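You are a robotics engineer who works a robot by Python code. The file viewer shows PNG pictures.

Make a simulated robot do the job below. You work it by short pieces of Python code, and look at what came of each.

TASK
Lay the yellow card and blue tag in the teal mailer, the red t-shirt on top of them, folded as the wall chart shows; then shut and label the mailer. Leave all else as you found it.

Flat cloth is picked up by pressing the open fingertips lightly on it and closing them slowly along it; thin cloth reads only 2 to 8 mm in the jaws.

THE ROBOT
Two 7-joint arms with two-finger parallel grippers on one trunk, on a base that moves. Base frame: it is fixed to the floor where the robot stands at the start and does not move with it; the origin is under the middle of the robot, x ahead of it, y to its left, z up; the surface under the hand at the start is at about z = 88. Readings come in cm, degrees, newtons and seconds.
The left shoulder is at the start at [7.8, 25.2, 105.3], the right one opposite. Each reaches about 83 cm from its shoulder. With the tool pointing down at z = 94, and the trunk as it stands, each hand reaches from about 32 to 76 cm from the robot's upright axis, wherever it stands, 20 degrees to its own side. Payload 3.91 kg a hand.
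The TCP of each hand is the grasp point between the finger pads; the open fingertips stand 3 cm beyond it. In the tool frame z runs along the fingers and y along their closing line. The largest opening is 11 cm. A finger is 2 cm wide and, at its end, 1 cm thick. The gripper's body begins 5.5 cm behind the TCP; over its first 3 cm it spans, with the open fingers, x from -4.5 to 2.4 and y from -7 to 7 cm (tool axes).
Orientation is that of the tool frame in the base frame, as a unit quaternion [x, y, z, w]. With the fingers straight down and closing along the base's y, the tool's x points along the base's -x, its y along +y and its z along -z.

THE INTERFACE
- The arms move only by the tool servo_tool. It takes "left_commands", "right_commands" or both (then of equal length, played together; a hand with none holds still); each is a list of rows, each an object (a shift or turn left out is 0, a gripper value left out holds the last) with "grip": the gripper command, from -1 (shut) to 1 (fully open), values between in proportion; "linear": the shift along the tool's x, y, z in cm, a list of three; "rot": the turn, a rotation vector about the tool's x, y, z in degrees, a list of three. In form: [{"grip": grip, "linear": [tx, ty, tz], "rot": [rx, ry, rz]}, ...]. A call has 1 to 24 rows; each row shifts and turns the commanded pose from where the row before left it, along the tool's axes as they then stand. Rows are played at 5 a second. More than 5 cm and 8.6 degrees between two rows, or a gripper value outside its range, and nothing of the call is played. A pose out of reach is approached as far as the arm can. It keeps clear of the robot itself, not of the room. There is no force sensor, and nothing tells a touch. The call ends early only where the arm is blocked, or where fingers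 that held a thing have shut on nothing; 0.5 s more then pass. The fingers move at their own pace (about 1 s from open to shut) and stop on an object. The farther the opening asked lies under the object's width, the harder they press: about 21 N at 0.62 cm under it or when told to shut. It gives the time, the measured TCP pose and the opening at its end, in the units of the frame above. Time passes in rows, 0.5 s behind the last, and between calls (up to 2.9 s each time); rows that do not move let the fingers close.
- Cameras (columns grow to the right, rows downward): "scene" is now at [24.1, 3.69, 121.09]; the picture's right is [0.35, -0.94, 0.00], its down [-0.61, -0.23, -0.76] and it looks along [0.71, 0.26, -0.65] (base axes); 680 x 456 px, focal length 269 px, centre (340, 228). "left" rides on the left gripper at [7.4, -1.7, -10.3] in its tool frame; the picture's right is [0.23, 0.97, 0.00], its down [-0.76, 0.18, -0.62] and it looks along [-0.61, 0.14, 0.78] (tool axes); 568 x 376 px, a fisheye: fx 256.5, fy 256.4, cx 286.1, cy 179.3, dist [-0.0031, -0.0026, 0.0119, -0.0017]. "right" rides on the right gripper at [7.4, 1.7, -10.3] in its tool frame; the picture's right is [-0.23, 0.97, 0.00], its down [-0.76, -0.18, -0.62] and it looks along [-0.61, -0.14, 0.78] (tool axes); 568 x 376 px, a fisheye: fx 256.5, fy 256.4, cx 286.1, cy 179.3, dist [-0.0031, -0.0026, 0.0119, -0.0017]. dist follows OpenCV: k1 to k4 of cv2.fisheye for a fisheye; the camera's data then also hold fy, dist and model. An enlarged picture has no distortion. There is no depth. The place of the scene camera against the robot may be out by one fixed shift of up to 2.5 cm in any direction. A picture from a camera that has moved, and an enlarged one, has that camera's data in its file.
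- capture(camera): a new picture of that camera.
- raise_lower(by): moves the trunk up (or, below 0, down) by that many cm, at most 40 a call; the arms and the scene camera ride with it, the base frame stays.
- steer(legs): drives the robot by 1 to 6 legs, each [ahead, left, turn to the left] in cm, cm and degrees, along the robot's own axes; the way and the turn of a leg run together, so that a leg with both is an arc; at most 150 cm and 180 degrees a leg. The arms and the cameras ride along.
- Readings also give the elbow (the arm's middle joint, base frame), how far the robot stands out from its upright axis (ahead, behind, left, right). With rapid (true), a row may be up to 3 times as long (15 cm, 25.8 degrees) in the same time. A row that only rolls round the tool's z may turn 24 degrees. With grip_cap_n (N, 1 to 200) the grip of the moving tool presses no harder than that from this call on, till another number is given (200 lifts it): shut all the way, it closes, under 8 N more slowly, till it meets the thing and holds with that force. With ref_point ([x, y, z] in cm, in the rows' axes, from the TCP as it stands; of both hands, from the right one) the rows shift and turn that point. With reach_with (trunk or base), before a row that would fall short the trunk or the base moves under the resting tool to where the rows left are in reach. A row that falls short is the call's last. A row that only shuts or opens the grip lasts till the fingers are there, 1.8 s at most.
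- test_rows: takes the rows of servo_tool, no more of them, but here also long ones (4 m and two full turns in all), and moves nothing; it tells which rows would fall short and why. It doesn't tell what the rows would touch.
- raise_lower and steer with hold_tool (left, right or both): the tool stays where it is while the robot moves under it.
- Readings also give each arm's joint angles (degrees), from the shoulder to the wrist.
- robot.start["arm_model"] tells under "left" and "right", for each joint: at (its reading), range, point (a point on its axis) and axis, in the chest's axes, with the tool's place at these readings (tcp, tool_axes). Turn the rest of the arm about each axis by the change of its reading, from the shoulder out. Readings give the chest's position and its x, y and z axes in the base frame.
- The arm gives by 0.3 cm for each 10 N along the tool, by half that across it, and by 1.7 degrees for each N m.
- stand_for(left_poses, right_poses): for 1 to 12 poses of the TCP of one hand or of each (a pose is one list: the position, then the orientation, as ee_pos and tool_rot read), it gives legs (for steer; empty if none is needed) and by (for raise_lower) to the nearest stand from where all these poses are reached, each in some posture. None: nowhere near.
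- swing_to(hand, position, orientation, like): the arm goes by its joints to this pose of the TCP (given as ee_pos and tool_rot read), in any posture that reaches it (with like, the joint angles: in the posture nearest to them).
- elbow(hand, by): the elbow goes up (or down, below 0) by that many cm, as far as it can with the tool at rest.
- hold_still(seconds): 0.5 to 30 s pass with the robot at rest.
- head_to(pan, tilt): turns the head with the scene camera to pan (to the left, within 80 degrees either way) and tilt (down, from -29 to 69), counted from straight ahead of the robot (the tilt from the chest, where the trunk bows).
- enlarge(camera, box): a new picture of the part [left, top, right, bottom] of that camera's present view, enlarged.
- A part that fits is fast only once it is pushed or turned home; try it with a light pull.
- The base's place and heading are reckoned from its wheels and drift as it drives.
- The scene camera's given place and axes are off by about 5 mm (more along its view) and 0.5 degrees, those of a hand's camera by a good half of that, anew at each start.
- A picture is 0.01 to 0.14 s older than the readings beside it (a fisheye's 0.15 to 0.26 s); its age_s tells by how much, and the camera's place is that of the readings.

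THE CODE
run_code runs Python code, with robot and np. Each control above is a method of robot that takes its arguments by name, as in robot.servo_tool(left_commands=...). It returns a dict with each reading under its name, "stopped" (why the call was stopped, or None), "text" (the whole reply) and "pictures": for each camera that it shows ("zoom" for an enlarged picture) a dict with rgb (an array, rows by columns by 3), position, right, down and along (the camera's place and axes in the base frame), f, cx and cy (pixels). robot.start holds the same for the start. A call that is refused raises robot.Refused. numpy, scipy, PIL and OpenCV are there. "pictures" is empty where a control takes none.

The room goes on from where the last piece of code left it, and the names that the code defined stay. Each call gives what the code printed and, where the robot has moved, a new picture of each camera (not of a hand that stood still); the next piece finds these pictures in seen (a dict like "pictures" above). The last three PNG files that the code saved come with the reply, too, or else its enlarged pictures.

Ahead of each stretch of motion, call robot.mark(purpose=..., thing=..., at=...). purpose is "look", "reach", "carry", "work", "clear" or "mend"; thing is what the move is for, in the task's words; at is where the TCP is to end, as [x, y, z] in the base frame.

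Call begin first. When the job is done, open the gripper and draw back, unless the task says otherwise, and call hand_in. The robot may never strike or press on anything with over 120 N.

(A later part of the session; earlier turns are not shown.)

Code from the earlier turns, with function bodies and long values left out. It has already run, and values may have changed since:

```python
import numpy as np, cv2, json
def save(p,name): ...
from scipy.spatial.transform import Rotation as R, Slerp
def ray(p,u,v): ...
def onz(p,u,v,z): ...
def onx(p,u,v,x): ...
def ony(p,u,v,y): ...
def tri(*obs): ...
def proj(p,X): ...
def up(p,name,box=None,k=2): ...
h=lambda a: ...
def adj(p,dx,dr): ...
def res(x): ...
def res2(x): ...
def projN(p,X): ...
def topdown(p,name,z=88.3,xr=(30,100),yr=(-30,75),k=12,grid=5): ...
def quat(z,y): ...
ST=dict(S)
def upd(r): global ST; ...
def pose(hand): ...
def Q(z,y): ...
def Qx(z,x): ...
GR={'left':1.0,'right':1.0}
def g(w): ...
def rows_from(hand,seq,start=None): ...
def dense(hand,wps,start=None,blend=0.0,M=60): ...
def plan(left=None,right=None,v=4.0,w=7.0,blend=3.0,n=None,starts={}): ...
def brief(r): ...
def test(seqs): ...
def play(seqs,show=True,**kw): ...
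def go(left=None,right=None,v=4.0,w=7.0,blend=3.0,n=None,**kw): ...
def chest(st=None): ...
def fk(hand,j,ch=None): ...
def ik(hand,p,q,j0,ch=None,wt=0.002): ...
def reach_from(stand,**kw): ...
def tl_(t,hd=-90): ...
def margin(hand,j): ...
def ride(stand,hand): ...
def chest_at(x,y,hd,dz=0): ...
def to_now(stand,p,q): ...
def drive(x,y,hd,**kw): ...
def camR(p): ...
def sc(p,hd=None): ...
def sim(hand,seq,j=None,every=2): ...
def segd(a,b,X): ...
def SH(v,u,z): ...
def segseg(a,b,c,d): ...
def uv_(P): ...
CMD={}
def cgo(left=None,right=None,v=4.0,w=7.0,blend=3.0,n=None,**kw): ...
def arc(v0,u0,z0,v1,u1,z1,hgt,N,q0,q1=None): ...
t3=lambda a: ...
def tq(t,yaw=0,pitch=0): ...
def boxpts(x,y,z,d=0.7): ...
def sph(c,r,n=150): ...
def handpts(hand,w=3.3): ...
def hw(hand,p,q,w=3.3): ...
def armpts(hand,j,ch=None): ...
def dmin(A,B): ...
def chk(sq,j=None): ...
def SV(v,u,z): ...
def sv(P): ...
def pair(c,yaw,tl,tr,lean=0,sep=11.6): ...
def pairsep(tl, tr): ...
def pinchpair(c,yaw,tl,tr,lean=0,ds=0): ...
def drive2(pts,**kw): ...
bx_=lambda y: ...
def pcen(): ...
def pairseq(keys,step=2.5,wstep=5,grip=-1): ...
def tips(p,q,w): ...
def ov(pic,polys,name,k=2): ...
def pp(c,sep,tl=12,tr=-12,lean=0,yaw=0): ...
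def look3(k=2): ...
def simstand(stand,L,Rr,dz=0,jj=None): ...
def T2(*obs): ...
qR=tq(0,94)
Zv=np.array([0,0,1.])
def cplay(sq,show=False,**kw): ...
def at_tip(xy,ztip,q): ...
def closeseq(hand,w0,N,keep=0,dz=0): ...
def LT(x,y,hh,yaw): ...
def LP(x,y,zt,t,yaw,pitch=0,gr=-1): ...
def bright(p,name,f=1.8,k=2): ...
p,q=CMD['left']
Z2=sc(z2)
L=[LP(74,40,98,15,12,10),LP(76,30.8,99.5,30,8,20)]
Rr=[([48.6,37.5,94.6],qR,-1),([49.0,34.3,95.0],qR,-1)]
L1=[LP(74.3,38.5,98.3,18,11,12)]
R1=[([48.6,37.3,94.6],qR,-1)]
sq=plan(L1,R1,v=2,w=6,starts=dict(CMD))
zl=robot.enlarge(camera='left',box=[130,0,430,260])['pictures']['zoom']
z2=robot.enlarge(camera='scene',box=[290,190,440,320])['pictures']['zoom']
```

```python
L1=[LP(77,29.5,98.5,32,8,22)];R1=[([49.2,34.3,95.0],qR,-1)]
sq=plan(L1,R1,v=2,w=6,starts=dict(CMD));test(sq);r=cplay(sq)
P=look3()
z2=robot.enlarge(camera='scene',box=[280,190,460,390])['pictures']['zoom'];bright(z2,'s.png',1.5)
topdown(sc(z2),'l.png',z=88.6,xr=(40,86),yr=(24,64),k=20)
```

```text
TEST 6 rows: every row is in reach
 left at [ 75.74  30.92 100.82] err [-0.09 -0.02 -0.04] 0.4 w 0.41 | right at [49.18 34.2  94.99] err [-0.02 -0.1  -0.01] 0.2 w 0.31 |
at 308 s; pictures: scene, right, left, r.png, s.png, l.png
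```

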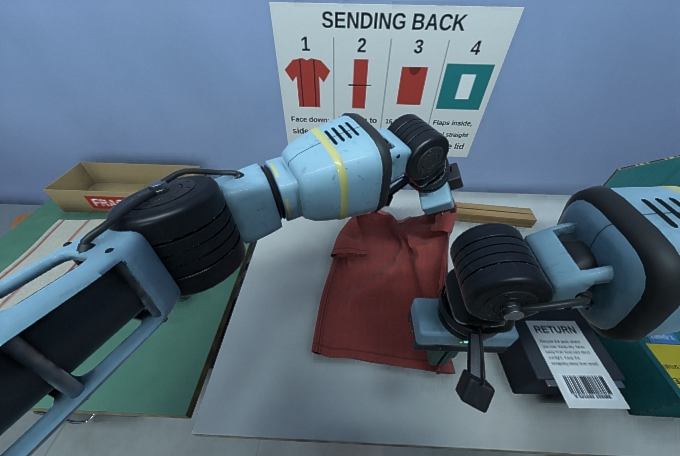

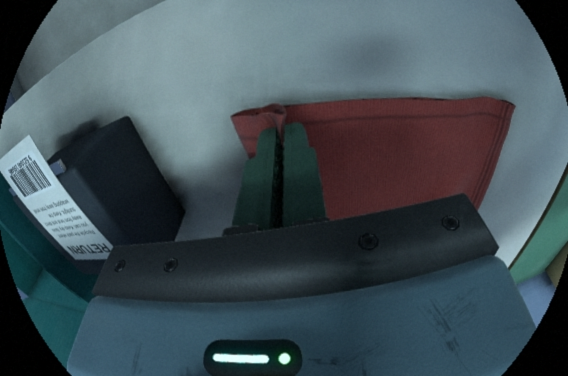

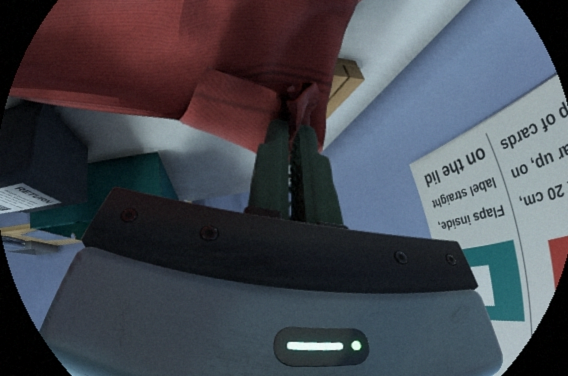

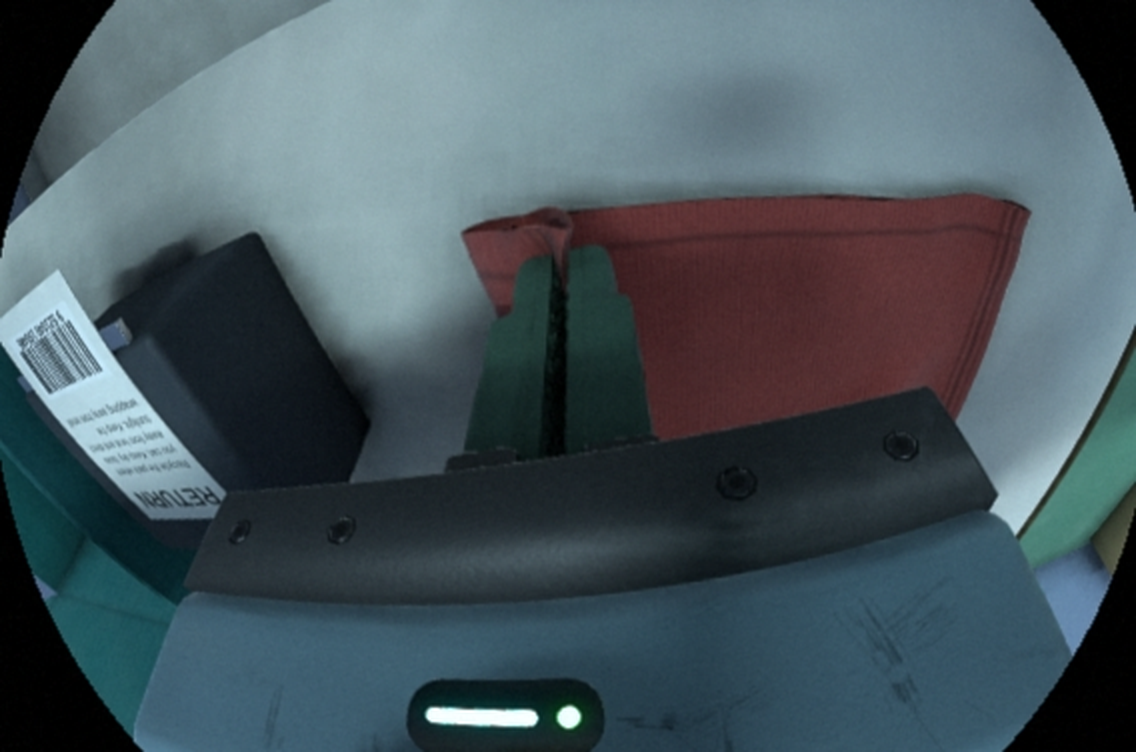

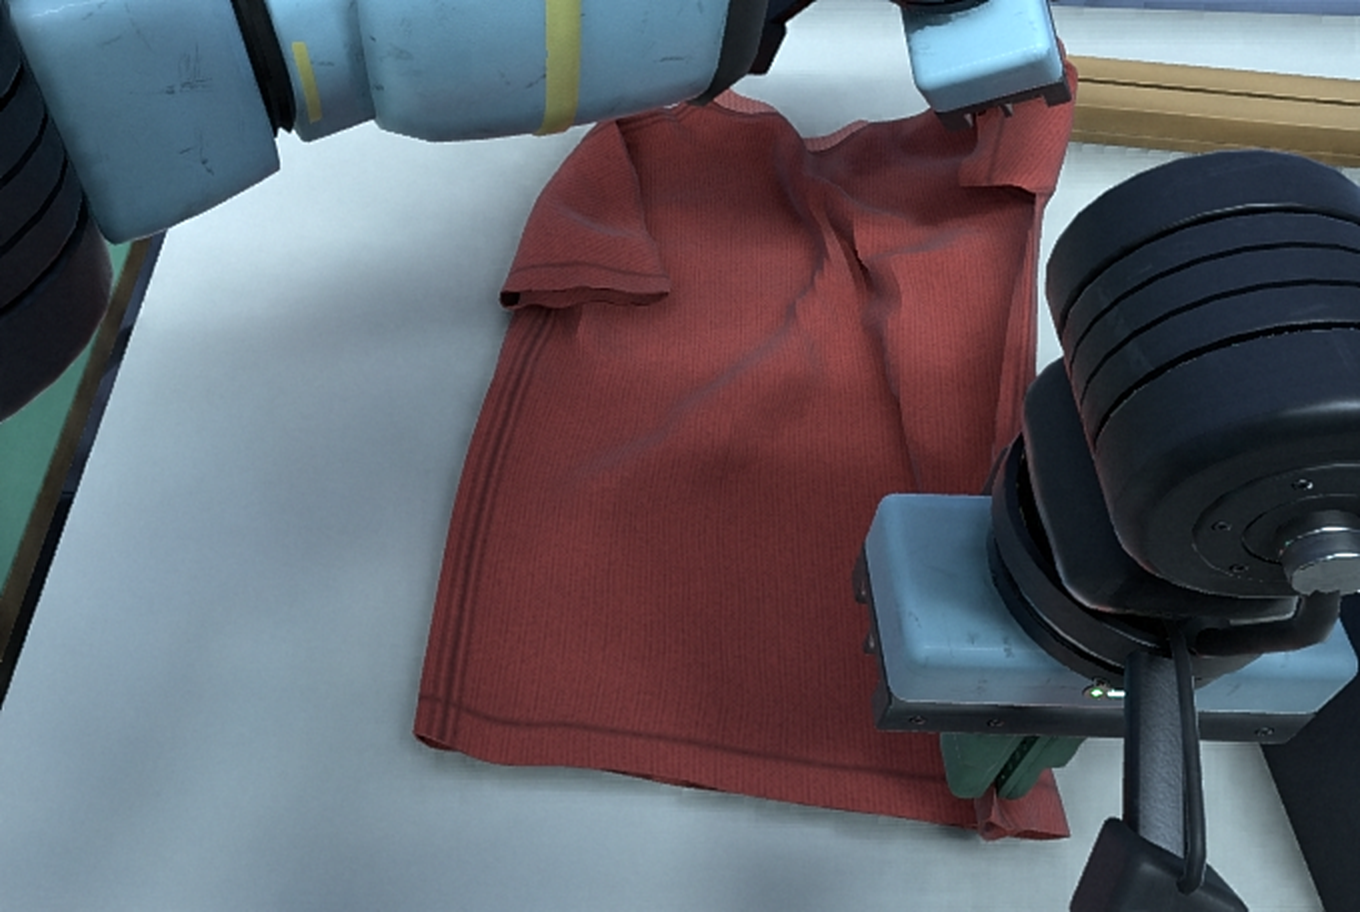

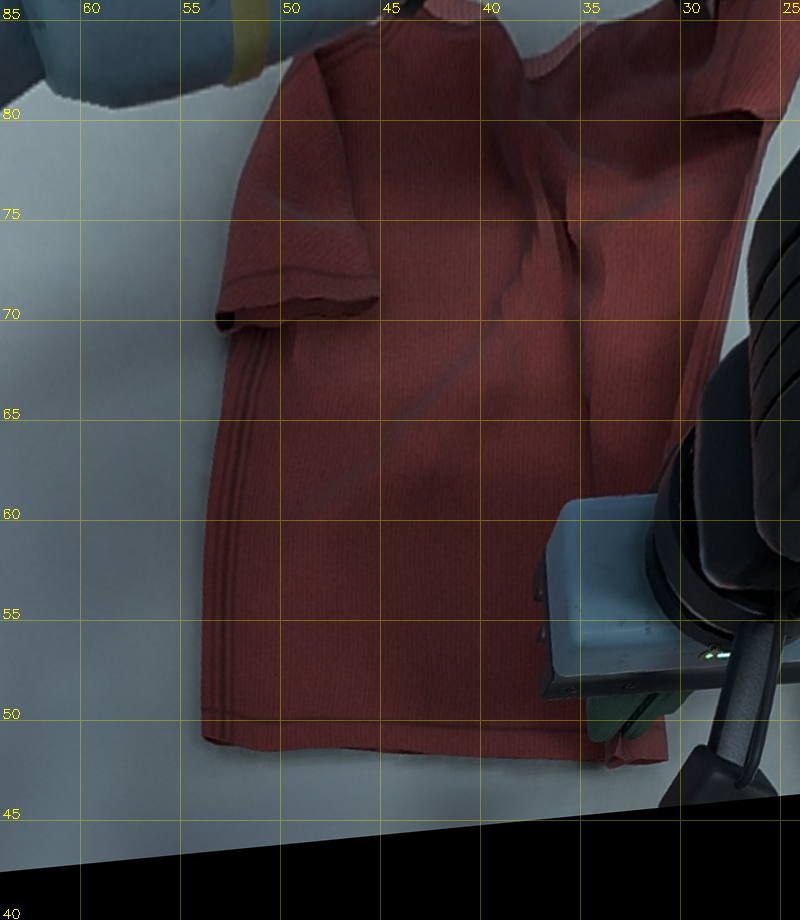

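```python
robot.mark(purpose='work',thing='red t-shirt, fold the right side in',at=[74.9,41.1,92.2])
L=[LP(76.3,31.8,98.3,30,9,20),LP(75.7,35.3,97.3,25,12,16),LP(75.3,38.6,94.6,20,15,12),LP(75.0,40.4,91.7,15,17,9),LP(74.9,41.0,89.6,12,18,7)]
Rr=[([49.7,33.6,95.0],qR,-1),([50.1,33.8,94.7],qR,-1),([50.4,34.4,93.9],qR,-1),([50.5,34.9,92.9],qR,-1),([50.5,35.1,92.1],qR,-1)]
sq=plan(L,Rr,v=1.6,w=6,blend=1.0,starts=dict(CMD));test(sq);chk(sq)
```

```text
TEST 11 rows: every row is in reach
clear [6.5, 7.5, 8.1, 8.6, 8.9, 9.1, 9.3, 9.2, 9.0, 8.7, 8.6]
{'left': array([ 98.,  -4., -85.,  49.,  75., -73., -20.]), 'right': array([ 113.,   34., -110.,  123.,  -98.,   73.,  -94.])}
at 308 s; pictures: scene
```

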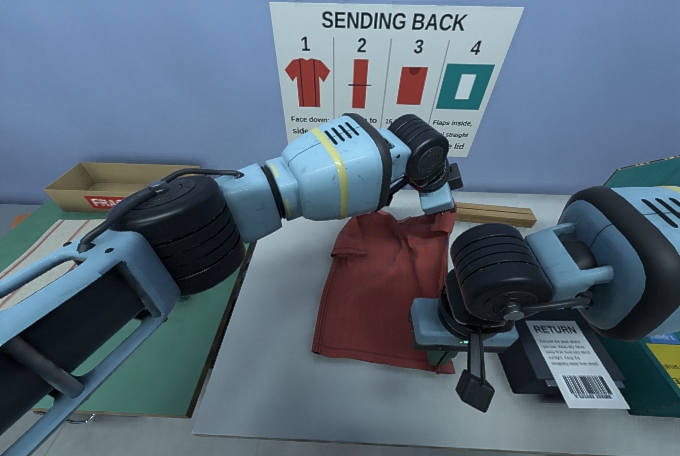

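```python
r=cplay(sq)
P=look3()
z2=robot.enlarge(camera='scene',box=[280,190,460,390])['pictures']['zoom'];bright(z2,'s.png',1.4)
topdown(sc(z2),'r.png',z=88.6,xr=(42,88),yr=(22,62),k=20)
bright(P['left'],'l.png',1.4)
```

```text
left at [74.32 41.42 92.47] err [-0.05 -0.06 -0.04] 0.4 w 0.39 | right at [50.46 35.04 92.07] err [-0.04 -0.06 -0.03] 0.2 w 0.31 |
at 311 s; pictures: scene, right, left, s.png, r.png, l.png
```

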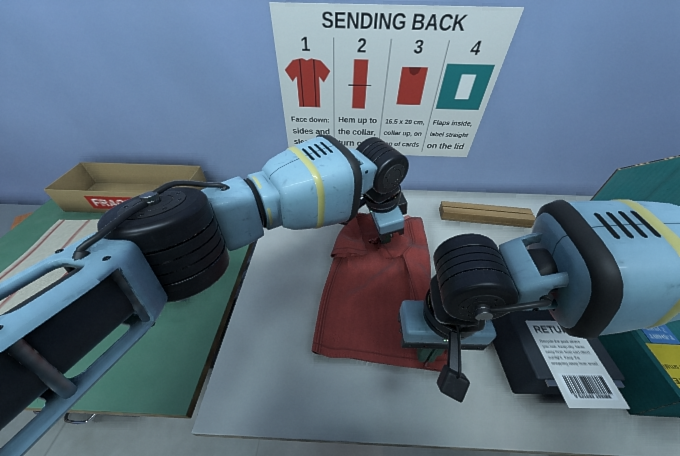

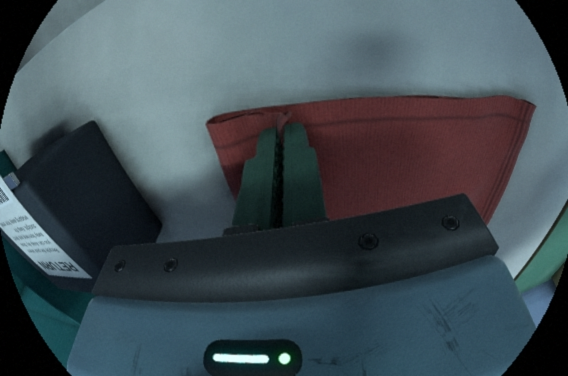

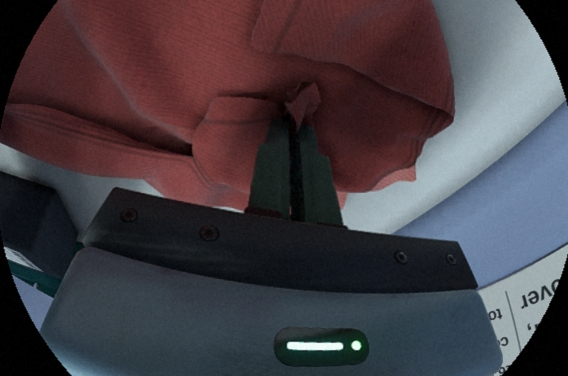

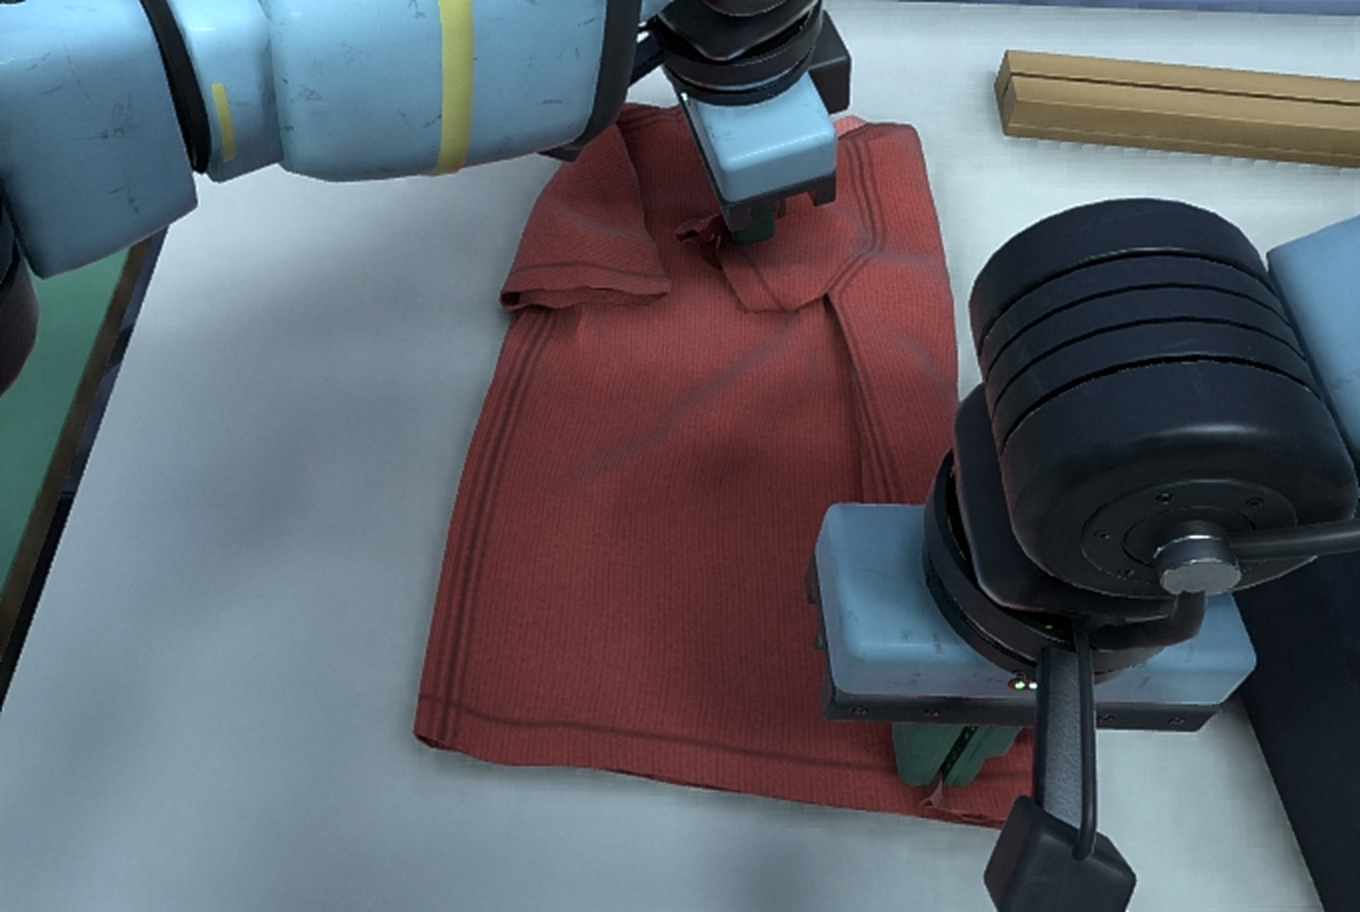

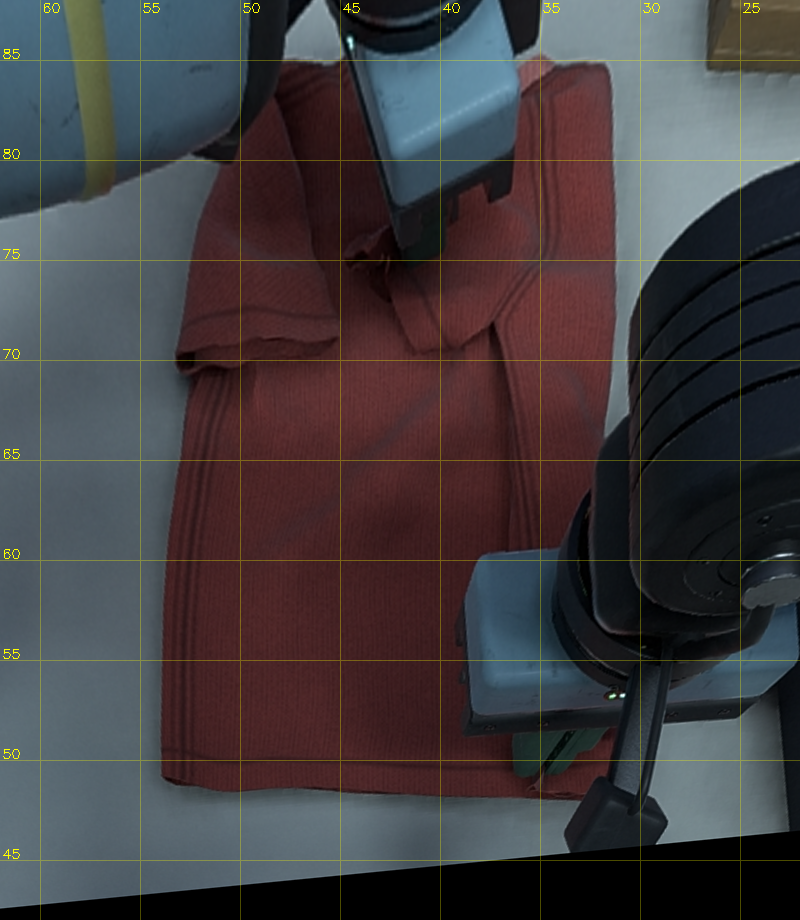

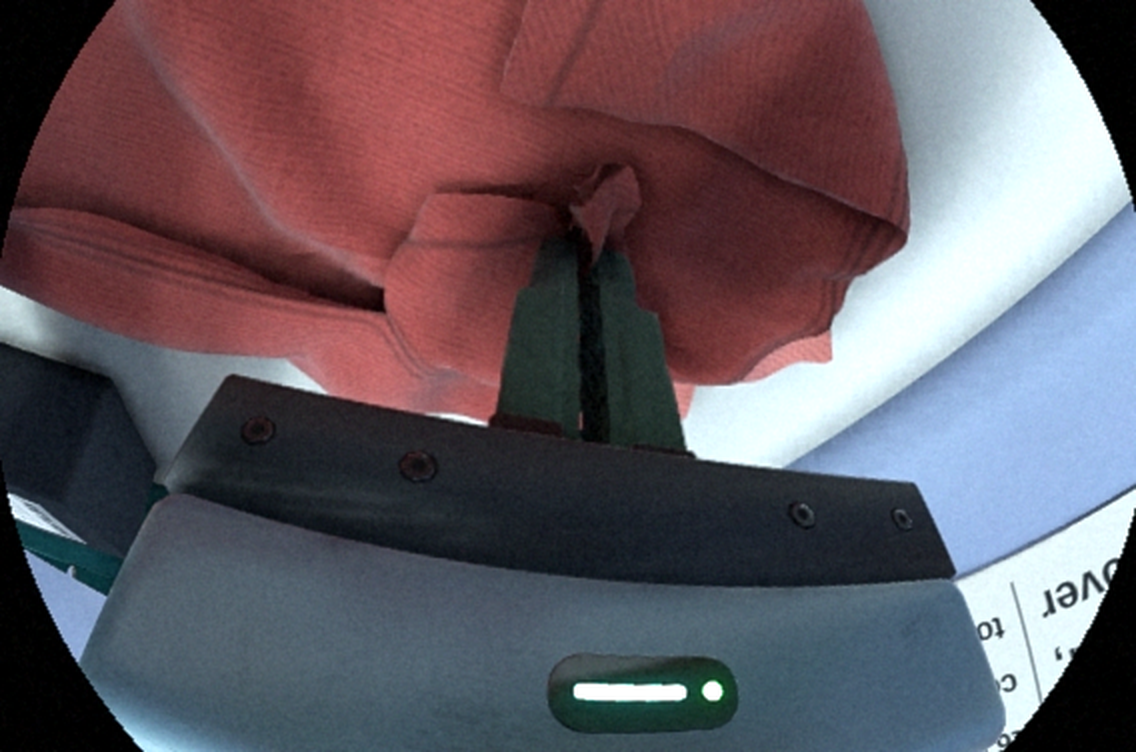

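```python
robot.mark(purpose='reach',thing='red t-shirt, left sleeve and hem corner',at=[72.3,50,95.5])
pl0,ql0=CMD['left'];pr0,qr0=CMD['right']
sq={'left':[(pl0,ql0,g(w)) for w in(1.5,2.4,3.2)],'right':[(pr0+qr0.apply([0,(w-0.3)/2*0.7,0]),qr0,g(w)) for w in(1.5,2.4,3.3)]}
st={k:(v[-1][0],v[-1][1]) for k,v in sq.items()};GR['left']=g(3.2);GR['right']=g(3.3)
qL=tq(0,12);qR=tq(0,89.5);gL=np.array([72.3,50.0,0]);gR=np.array([51.4,52.4,0])
L=[(pl0+3.5*Zv,ql0,None),(gL+96*Zv,qL,None)]
Rr=[(st['right'][0]+3.5*Zv,qr0,None),(gR+95*Zv,qR,None)]
s2=plan(L,Rr,v=3,w=7,blend=1.5,starts=st)
sq={k:sq[k]+s2[k] for k in sq};test(sq);chk(sq)
```

```text
TEST 11 rows: every row is in reach
clear [8.3, 8.1, 7.8, 7.9, 7.6, 6.3, 5.2, 4.0, 2.8, 1.8, 1.1]
{'left': array([102.,   5., -84.,  57.,  81., -90., -27.]), 'right': array([ 113.,    4., -103.,  100.,  -89.,   77.,  -83.])}
at 311 s; pictures: scene
```

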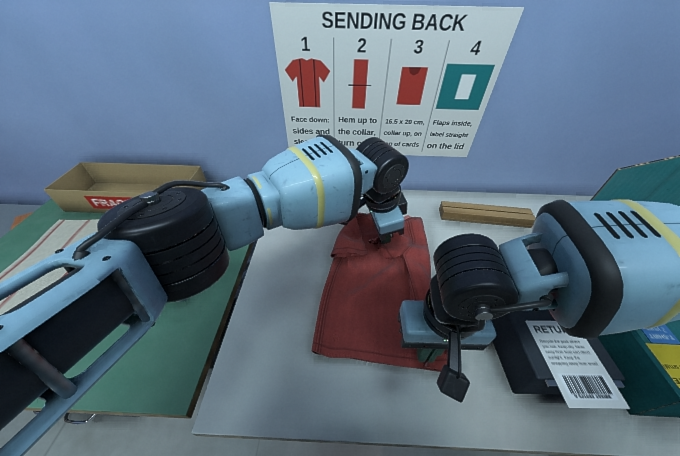

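```python
sq={'left':[(pl0,ql0,g(w)) for w in(1.5,2.4,3.3)],'right':[(pr0+qr0.apply([0,(w-0.3)/2*0.7,0]),qr0,g(w)) for w in(1.5,2.4,3.2)]}
st={k:(v[-1][0],v[-1][1]) for k,v in sq.items()};GR['left']=g(3.3);GR['right']=g(3.2)
qR=tq(-10,12);qL=tq(0,89.5);gR=np.array([72.3,50.0,0]);gL=np.array([51.4,52.4,0])
L=[(pl0+4*Zv,ql0,None),([67,52,97.5],tq(8,42),None),([56,54,97],tq(3,72),None),(gL+95*Zv,qL,None)]
Rr=[(st['right'][0]+4*Zv,qr0,None),([59,34,97.5],tq(-3,66),None),([69,39,97.5],tq(-8,34),None),(at_tip(gR,93.3,qR),qR,None)]
s2=plan(L,Rr,v=3.5,w=8,blend=3,starts=st)
sq={k:sq[k]+s2[k] for k in sq};test(sq);chk(sq)
simstand(ST['robot x, y, heading'],sq['left'][::3],sq['right'][::3])
L2=[(gL+91.0*Zv,qL),(gL+[0,-1.5,95],qL),(gL+[0,-4,95],qL),(gL+[0,-8,91.5],qL)]
R2=[LP(72.3,50,89.2,-10,12),LP(76,55,96,15,-50,20),LP(75,47,99.5,10,-90,15),LP(75,37,90,0,-125,0)]
s3=plan(L+L2,Rr+R2,v=3.5,w=8,blend=1,starts=st);test(s3)
```

```text
TEST 17 rows: every row is in reach
clear [8.3, 8.1, 7.8, 7.9, 8.1, 6.0, 3.8, 3.8, 3.9, 3.1, 0.8, 2.4, 5.8, 8.3, 7.5, 7.8, 6.9]
{'left': array([ 93.,  24., -82., 115.,  76., -97.,  88.]), 'right': array([ 110.,    1., -102.,   51.,  -74.,   75.,  -53.])}
l [74.0, 41.0, 93.0] 0.0 elb [50.0, 67.0, 113.0] lid 23.1 vase 8.4 r [50.0, 36.0, 92.0] 0.0 elb [48.0, 6.0, 120.0] lid 12.2 vase 34.4 aa 8.3
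l [74.0, 41.0, 94.0] 0.0 elb [50.0, 67.0, 114.0] lid 22.8 vase 8.6 r [50.0, 36.0, 94.0] 0.0 elb [48.0, 7.0, 121.0] lid 12.2 vase 33.8 aa 7.9
l [70.0, 47.0, 97.0] 0.0 elb [50.0, 75.0, 115.0] lid 27.4 vase 4.6 r [55.0, 35.0, 97.0] 0.0 elb [48.0, 6.0, 123.0] lid 10.2 vase 35.0 aa 3.8
l [64.0, 53.0, 97.0] 0.0 elb [49.0, 82.0, 114.0] lid 31.8 vase 4.5 r [62.0, 35.0, 98.0] 0.0 elb [49.0, 8.0, 122.0] lid 7.2 vase 34.0 aa 3.1
l [56.0, 54.0, 97.0] 0.0 elb [48.0, 84.0, 113.0] lid 33.6 vase 4.6 r [69.0, 39.0, 97.0] 0.0 elb [51.0, 14.0, 121.0] lid 7.5 vase 30.2 aa 5.8
l [52.0, 53.0, 95.0] 0.0 elb [48.0, 83.0, 111.0] lid 33.9 vase 3.2 r [72.0, 48.0, 96.0] 0.0 elb [52.0, 23.0, 120.0] lid 11.0 vase 24.2 aa 7.8
{'left': array([ 94.,  24., -82., 114.,  77., -97.,  85.]), 'right': array([ 111.,    4., -101.,   56.,  -75.,   75.,  -55.])}
TEST 33 rows: right hand would fall short: row 10, 11, 12, 13, 14, 15 (row 10: the arm would meet the robot's body; short by 1.5 cm and 11.0 degrees; another posture of the arm reaches the last pose; with reach_with the robot looks for a place from which the rows are in reach)
at 311 s; pictures: scene
```

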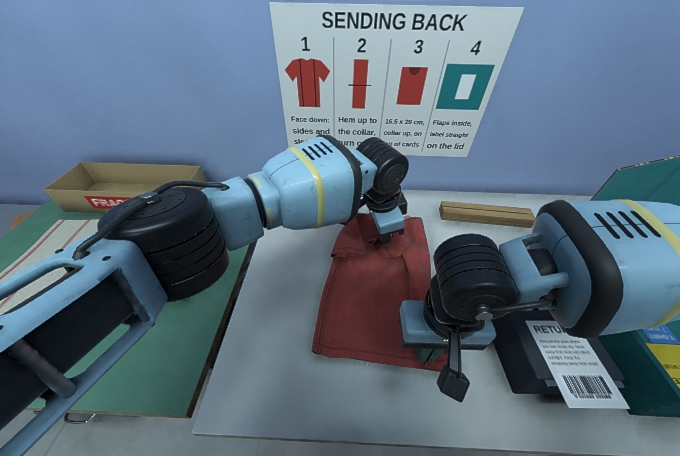

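```python
s=sc(P['scene'])
print('vase base',onz(s,179,290,88.2).round(1))
print(ST['left_elbow'],ST['left_joint angles'])
def OQ(yaw,lean=0,head=0):
    """tool y at heading yaw; wrist leaning `lean` deg toward base heading `head`"""
    d=np.array([np.cos(np.radians(head)),np.sin(np.radians(head)),0])
    return R.from_rotvec(np.cross([0,0,1],d)*np.radians(lean))*tq(0,yaw)
def TP(x,y,zt,yaw,lean=0,head=0,gr=None): q=OQ(yaw,lean,head);return (at_tip((x,y),zt,q),q,gr)
L=[(pl0+4*Zv,ql0,None),TP(68,54,95,42,10,110),TP(58,57,95,70,8,90),TP(53,54.5,94,84,3,90),(gL+95*Zv,qL,None)]
Rr=[(st['right'][0]+4*Zv,qr0,None),TP(56,31,94.5,72,8,-90),TP(64,32,94.5,48,10,-90),TP(70.5,39,94.5,27,10,-85),(at_tip(gR,93.3,qR),qR,None)]
s2=plan(L,Rr,v=3.5,w=8,blend=3,starts=st)
sq={k:sq[k][:3]+s2[k] for k in sq};test(sq);chk(sq)
simstand(ST['robot x, y, heading'],sq['left'][::3],sq['right'][::3])
R2=[TP(72.3,50,89.2,12,10,-78),TP(76,55,96,-50,28,-125),TP(75,47,99.5,-90,15,-125),TP(75,37,90,-125,5,180)]
s3=plan(L+L2,Rr+R2,v=3.5,w=8,blend=1,starts=st);test(s3);chk(s3)
```

```text
vase base [58.3 82.  88.2]
[49.88, 67.02, 113.1] [98.2, -4.1, -84.2, 49.3, 74.4, -73.5, -20.5]
TEST 19 rows: every row is in reach
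clear [8.3, 8.1, 7.8, 8.0, 8.9, 8.5, 8.4, 9.8, 12.2, 12.0, 11.8, 12.1, 9.9, 8.0, 8.9, 10.6, 8.8, 8.3, 6.9]
{'left': array([ 94.,  24., -83., 115.,  77., -96.,  88.]), 'right': array([ 110.,    1., -102.,   51.,  -74.,   75.,  -53.])}
l [74.0, 41.0, 93.0] 0.0 elb [50.0, 67.0, 113.0] lid 23.1 vase 8.4 r [50.0, 36.0, 92.0] 0.0 elb [48.0, 6.0, 120.0] lid 12.2 vase 34.4 aa 8.3
l [74.0, 41.0, 94.0] 0.0 elb [50.0, 67.0, 114.0] lid 22.8 vase 8.6 r [50.0, 36.0, 94.0] 0.0 elb [48.0, 7.0, 121.0] lid 12.2 vase 33.8 aa 8.0
l [71.0, 49.0, 97.0] 0.0 elb [50.0, 76.0, 115.0] lid 28.9 vase 4.4 r [54.0, 33.0, 97.0] 0.0 elb [46.0, 2.0, 122.0] lid 10.7 vase 37.6 aa 8.4
l [65.0, 55.0, 98.0] 0.0 elb [48.0, 85.0, 114.0] lid 34.9 vase 5.2 r [58.0, 31.0, 97.0] 0.0 elb [45.0, 1.0, 122.0] lid 7.0 vase 39.7 aa 12.0
l [57.0, 57.0, 98.0] 0.0 elb [46.0, 88.0, 113.0] lid 37.0 vase 5.7 r [65.0, 33.0, 97.0] 0.0 elb [47.0, 5.0, 121.0] lid 3.9 vase 37.1 aa 9.9
l [53.0, 54.0, 97.0] 0.0 elb [47.0, 85.0, 112.0] lid 35.3 vase 5.0 r [71.0, 41.0, 97.0] 0.0 elb [51.0, 15.0, 121.0] lid 8.1 vase 29.7 aa 10.6
l [51.0, 52.0, 95.0] 0.0 elb [48.0, 83.0, 111.0] lid 33.9 vase 3.3 r [72.0, 49.0, 96.0] 0.0 elb [52.0, 25.0, 119.0] lid 12.0 vase 23.3 aa 6.9
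{'left': array([ 95.,  24., -84., 115.,  77., -96.,  89.]), 'right': array([ 110.,    1., -101.,   51.,  -75.,   75.,  -53.])}
TEST 35 rows: every row is in reach
clear [8.0, 8.7, 8.5, 8.4, 9.9, 12.9, 11.9, 11.8, 12.3, 10.0, 8.0, 9.5, 10.4, 8.7, 8.1, 6.9, 6.9, 7.0, 7.0, 6.9, 6.7, 6.3, 5.9, 5.3, 5.0, 5.4, 5.9, 6.5, 7.2, 7.8, 7.6, 7.5, 7.5, 7.5, 7.6]
{'left': array([ 92.,  10., -87., 103.,  73., -94.,  91.]), 'right': array([ 116.,   12., -118.,   64.,  -76.,   66.,   84.])}
at 311 s; pictures: scene
```

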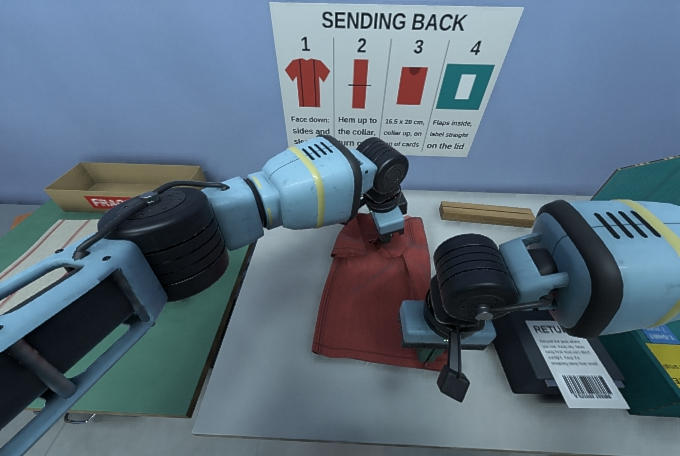

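```python
s1={k:sq[k][:3]+[(st[k][0]+d*Zv,st[k][1],sq[k][2][2]) for d in(1.5,3.5)] for k in sq}
r=cplay(s1)
r=upd(robot.elbow(hand='left',by=5));brief(r)
CMD.clear()
s2=plan(L[1:],Rr[1:],v=3.5,w=8,blend=3);test(s2)
simstand(ST['robot x, y, heading'],s2['left'][::2],s2['right'][::2])
```

```text
left at [74.31 41.45 95.96] err [-0.06 -0.03 -0.05] 0.3 w 3.32 | right at [50.34 36.06 95.57] err [-0.09 -0.05 -0.03] 0.4 w 3.2 |
t 313.6 stopped None
  left [74.35, 41.49, 95.88] [0.59, 0.798, -0.013, 0.12] w 3.32 elb [50.58, 67.09, 119.6] j [111.5, -4.0, -105.2, 51.6, 97.9, -65.4, -18.7]
  right [50.37, 36.08, 95.53] [-0.032, 0.999, -0.001, -0.001] w 3.2 elb [48.0, 6.41, 122.5] j [117.4, 32.6, -107.6, 123.5, -92.3, 75.3, -92.5]
  base [13.51, 46.5, 1.0] chest [16.02, 46.62, 120.3]
TEST 15 rows: every row is in reach
l [74.0, 43.0, 96.0] 0.0 elb [51.0, 69.0, 120.0] lid 24.0 vase 11.4 r [51.0, 35.0, 96.0] 0.0 elb [48.0, 5.0, 122.0] lid 12.5 vase 34.7 aa 9.6
l [71.0, 49.0, 97.0] 0.0 elb [51.0, 76.0, 122.0] lid 29.2 vase 10.8 r [54.0, 33.0, 97.0] 0.0 elb [46.0, 2.0, 122.0] lid 10.6 vase 37.7 aa 8.4
l [67.0, 54.0, 98.0] 0.0 elb [49.0, 82.0, 124.0] lid 34.0 vase 10.2 r [57.0, 31.0, 97.0] 0.0 elb [44.0, 1.0, 122.0] lid 8.2 vase 39.6 aa 12.3
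l [62.0, 56.0, 98.0] 0.0 elb [48.0, 85.0, 125.0] lid 35.9 vase 9.8 r [61.0, 31.0, 97.0] 0.0 elb [45.0, 2.0, 122.0] lid 5.4 vase 39.8 aa 11.9
l [57.0, 57.0, 98.0] 0.0 elb [47.0, 87.0, 126.0] lid 37.0 vase 10.5 r [65.0, 33.0, 97.0] 0.0 elb [47.0, 5.0, 122.0] lid 3.9 vase 36.9 aa 9.8
l [54.0, 55.0, 97.0] 0.0 elb [48.0, 84.0, 127.0] lid 35.8 vase 12.1 r [70.0, 38.0, 97.0] 0.0 elb [50.0, 12.0, 121.0] lid 5.7 vase 32.2 aa 9.0
l [52.0, 53.0, 96.0] 0.0 elb [49.0, 82.0, 126.0] lid 34.7 vase 13.1 r [72.0, 44.0, 97.0] 0.0 elb [52.0, 19.0, 120.0] lid 9.6 vase 26.9 aa 8.8
l [51.0, 52.0, 95.0] 0.0 elb [49.0, 81.0, 126.0] lid 33.9 vase 13.7 r [72.0, 49.0, 96.0] 0.0 elb [52.0, 25.0, 119.0] lid 12.1 vase 23.3 aa 6.9
{'left': array([ 124.,   19., -115.,  115.,   94.,  -66.,   91.]), 'right': array([ 111.,    1., -102.,   51.,  -74.,   75.,  -53.])}
at 314 s; pictures: scene, right, left
```

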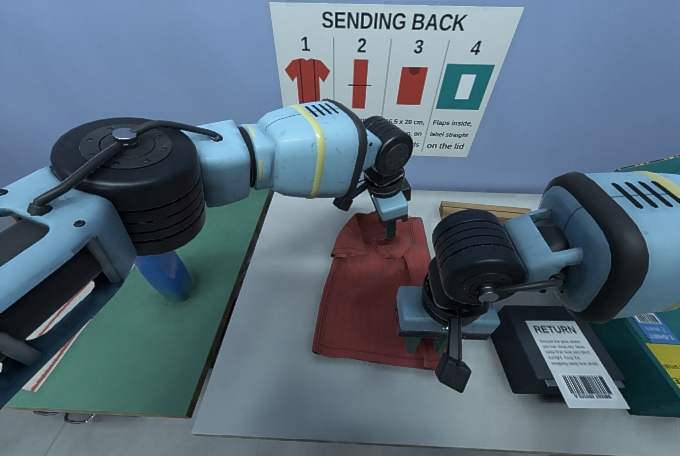

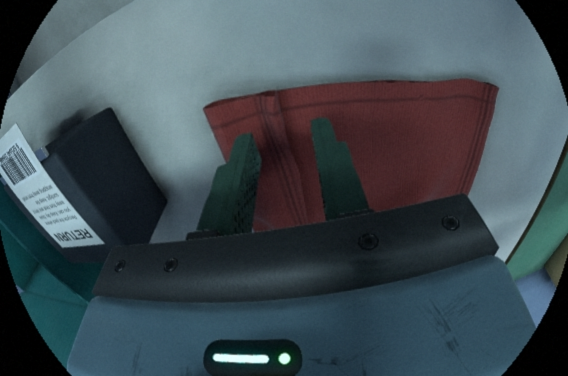

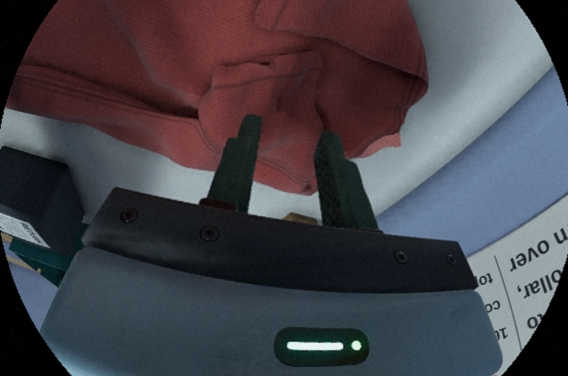

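```python
r=cplay(s2);brief(r)
P=look3()
ov(P['left'],tips(gL+91.0*Zv,qL,3.3),'l.png');ov(P['right'],tips(at_tip(gR,89.5,qR),qR,3.2),'r.png')
```

```text
left at [51.34 52.35 94.99] err [-0.06 -0.05 -0.01] 0.3 w 3.32 | right at [72.3  49.56 96.34] err [-0.11  0.07  0.09] 0.4 w 3.2 |
t 317.0 stopped None
  left [51.34, 52.35, 94.99] [0.005, 1.0, -0.002, -0.001] w 3.32 elb [49.01, 80.31, 127.11] j [125.5, 18.4, -116.9, 115.0, 95.1, -64.0, 90.4]
  right [72.3, 49.56, 96.34] [0.625, 0.776, 0.056, -0.069] w 3.2 elb [51.49, 24.49, 119.09] j [109.9, 0.6, -100.6, 51.1, -75.1, 75.5, -53.1]
  base [13.51, 46.5, 1.0] chest [15.99, 46.61, 120.39]
at 317 s; pictures: scene, right, left, s.png, l.png, r.png
```

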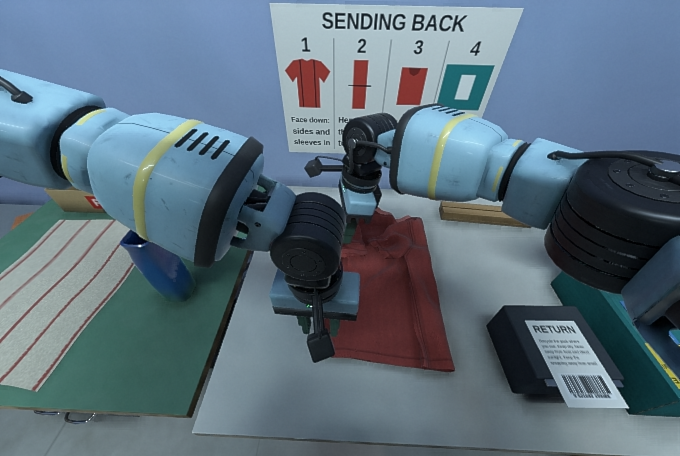

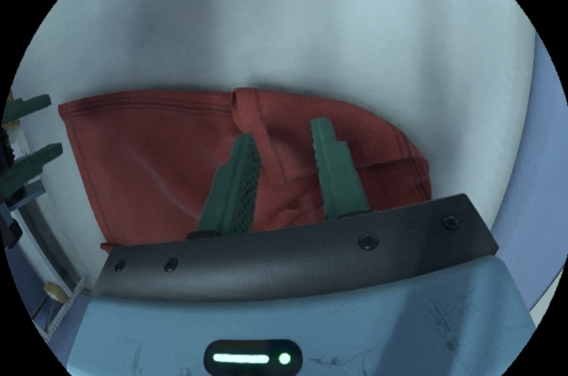

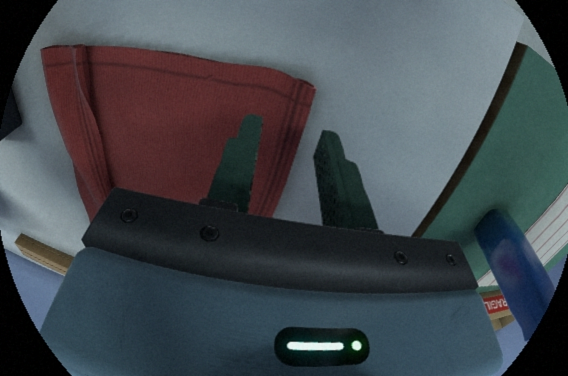

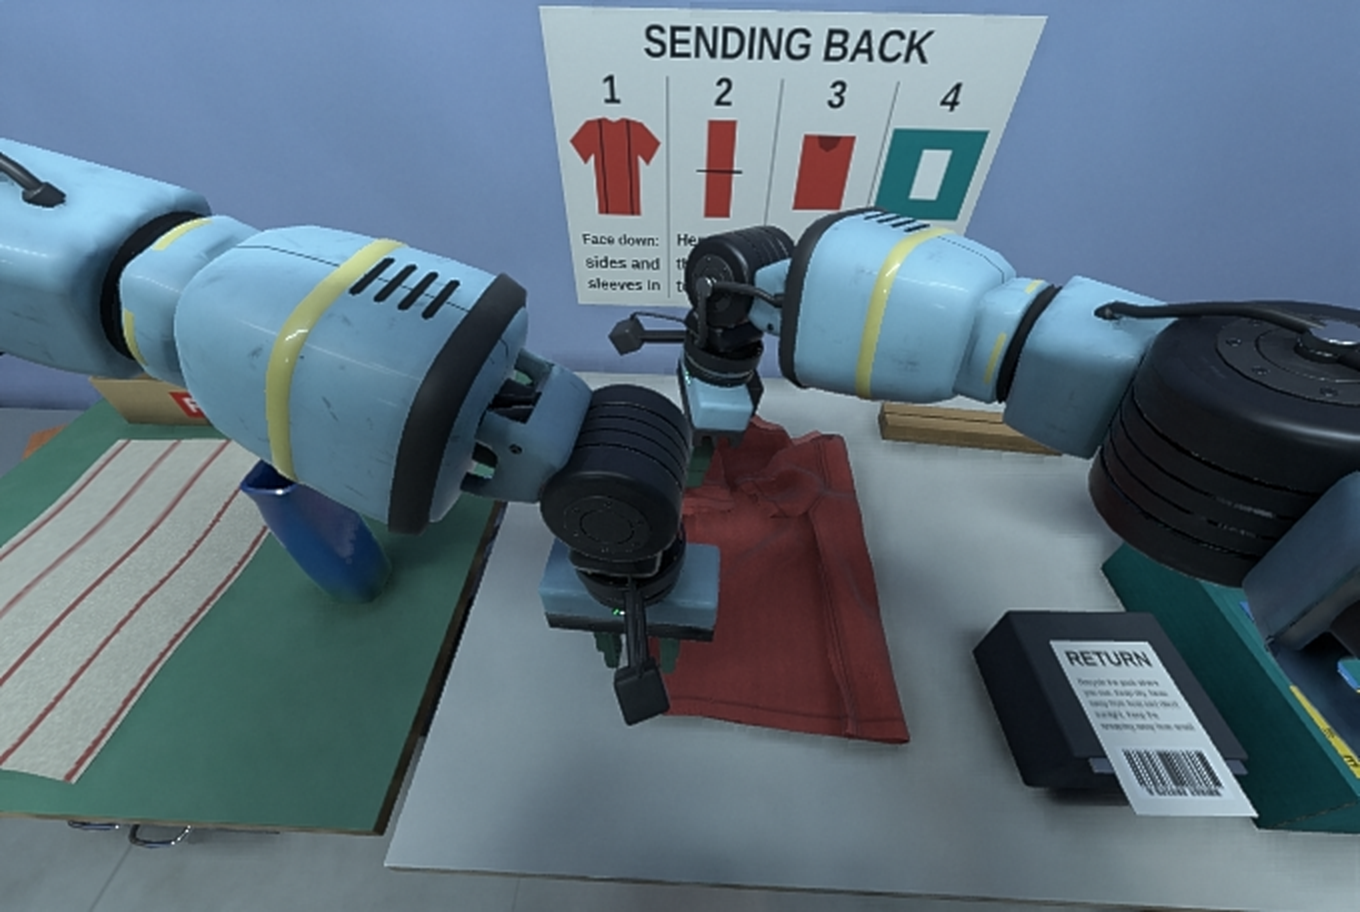

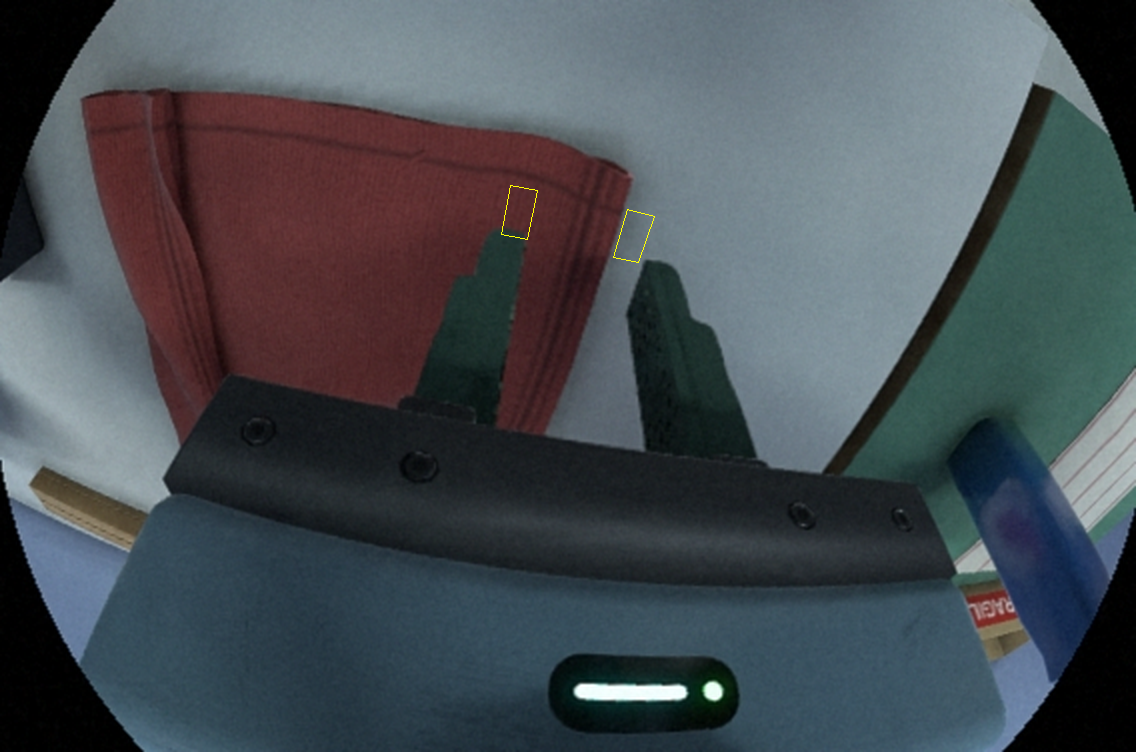

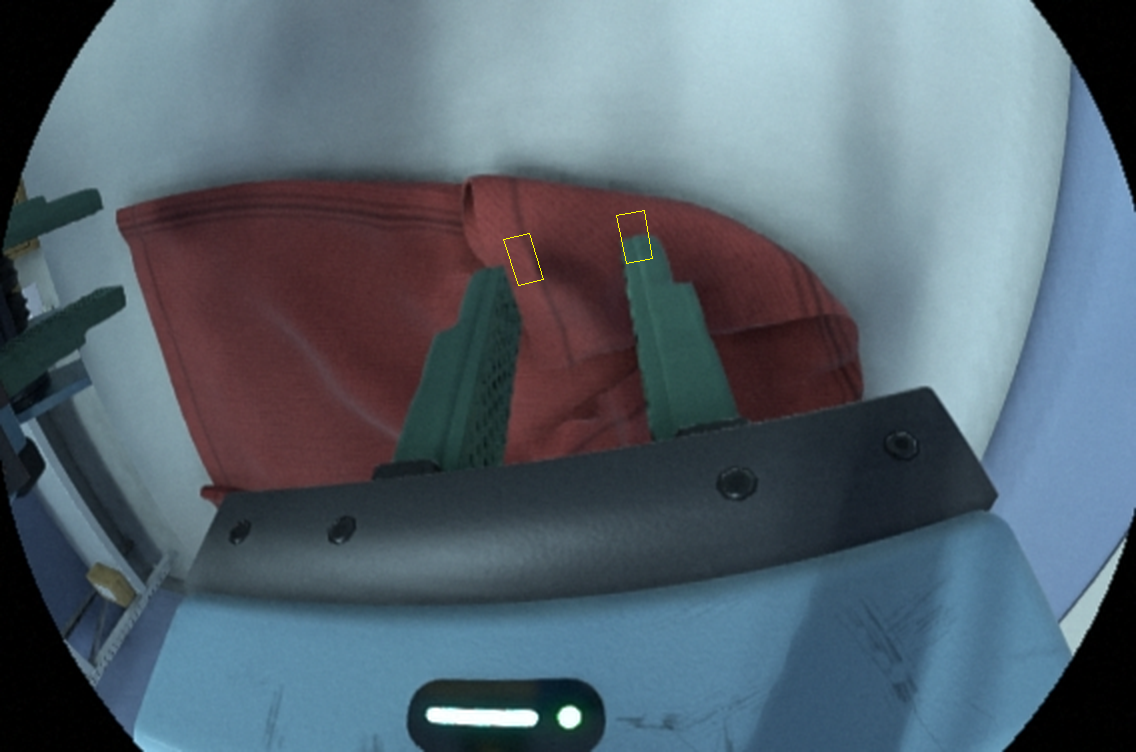

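```python
s=sc(P['scene'])
for px in[(908,741),(850,738),(886,650),(862,540),(845,437)]:print(px,onz(s,*h(px),88.6).round(2))
print('edge',onz(P['left'],*h((632,178)),88.0).round(2),onz(P['left'],*h((605,265)),88.0).round(2),onz(P['left'],*h((83,98)),88.0).round(2))
gR=np.array([71.85,49.9,0]);gL=np.array([51.4,52.3,0])
r=cgo(left=[(gL+90.92*Zv,qL,None)],right=[(at_tip(gR,89.6,qR),qR,None)],v=1.5)
P=look3()
zr=robot.enlarge(camera='right',box=[170,0,410,240])['pictures']['zoom'];bright(zr,'r.png',1.4)
```

```text
(908, 741) [48.39 30.72 88.6 ]
(850, 738) [48.16 35.34 88.6 ]
(886, 650) [56.   31.13 88.6 ]
(862, 540) [68.24 31.52 88.6 ]
(845, 437) [84.54 31.33 88.6 ]
edge [49.22 53.93 88.  ] [52.84 53.85 88.  ] [47.97 29.6  88.  ]
 left at [51.38 52.2  91.03] err [-0.02 -0.1   0.11] 0.3 w 3.32 | right at [71.89 49.49 92.7 ] err [-0.07  0.1   0.15] 0.5 w 3.2 |
at 318 s; pictures: scene, right, left, s.png, l.png, r.png
```

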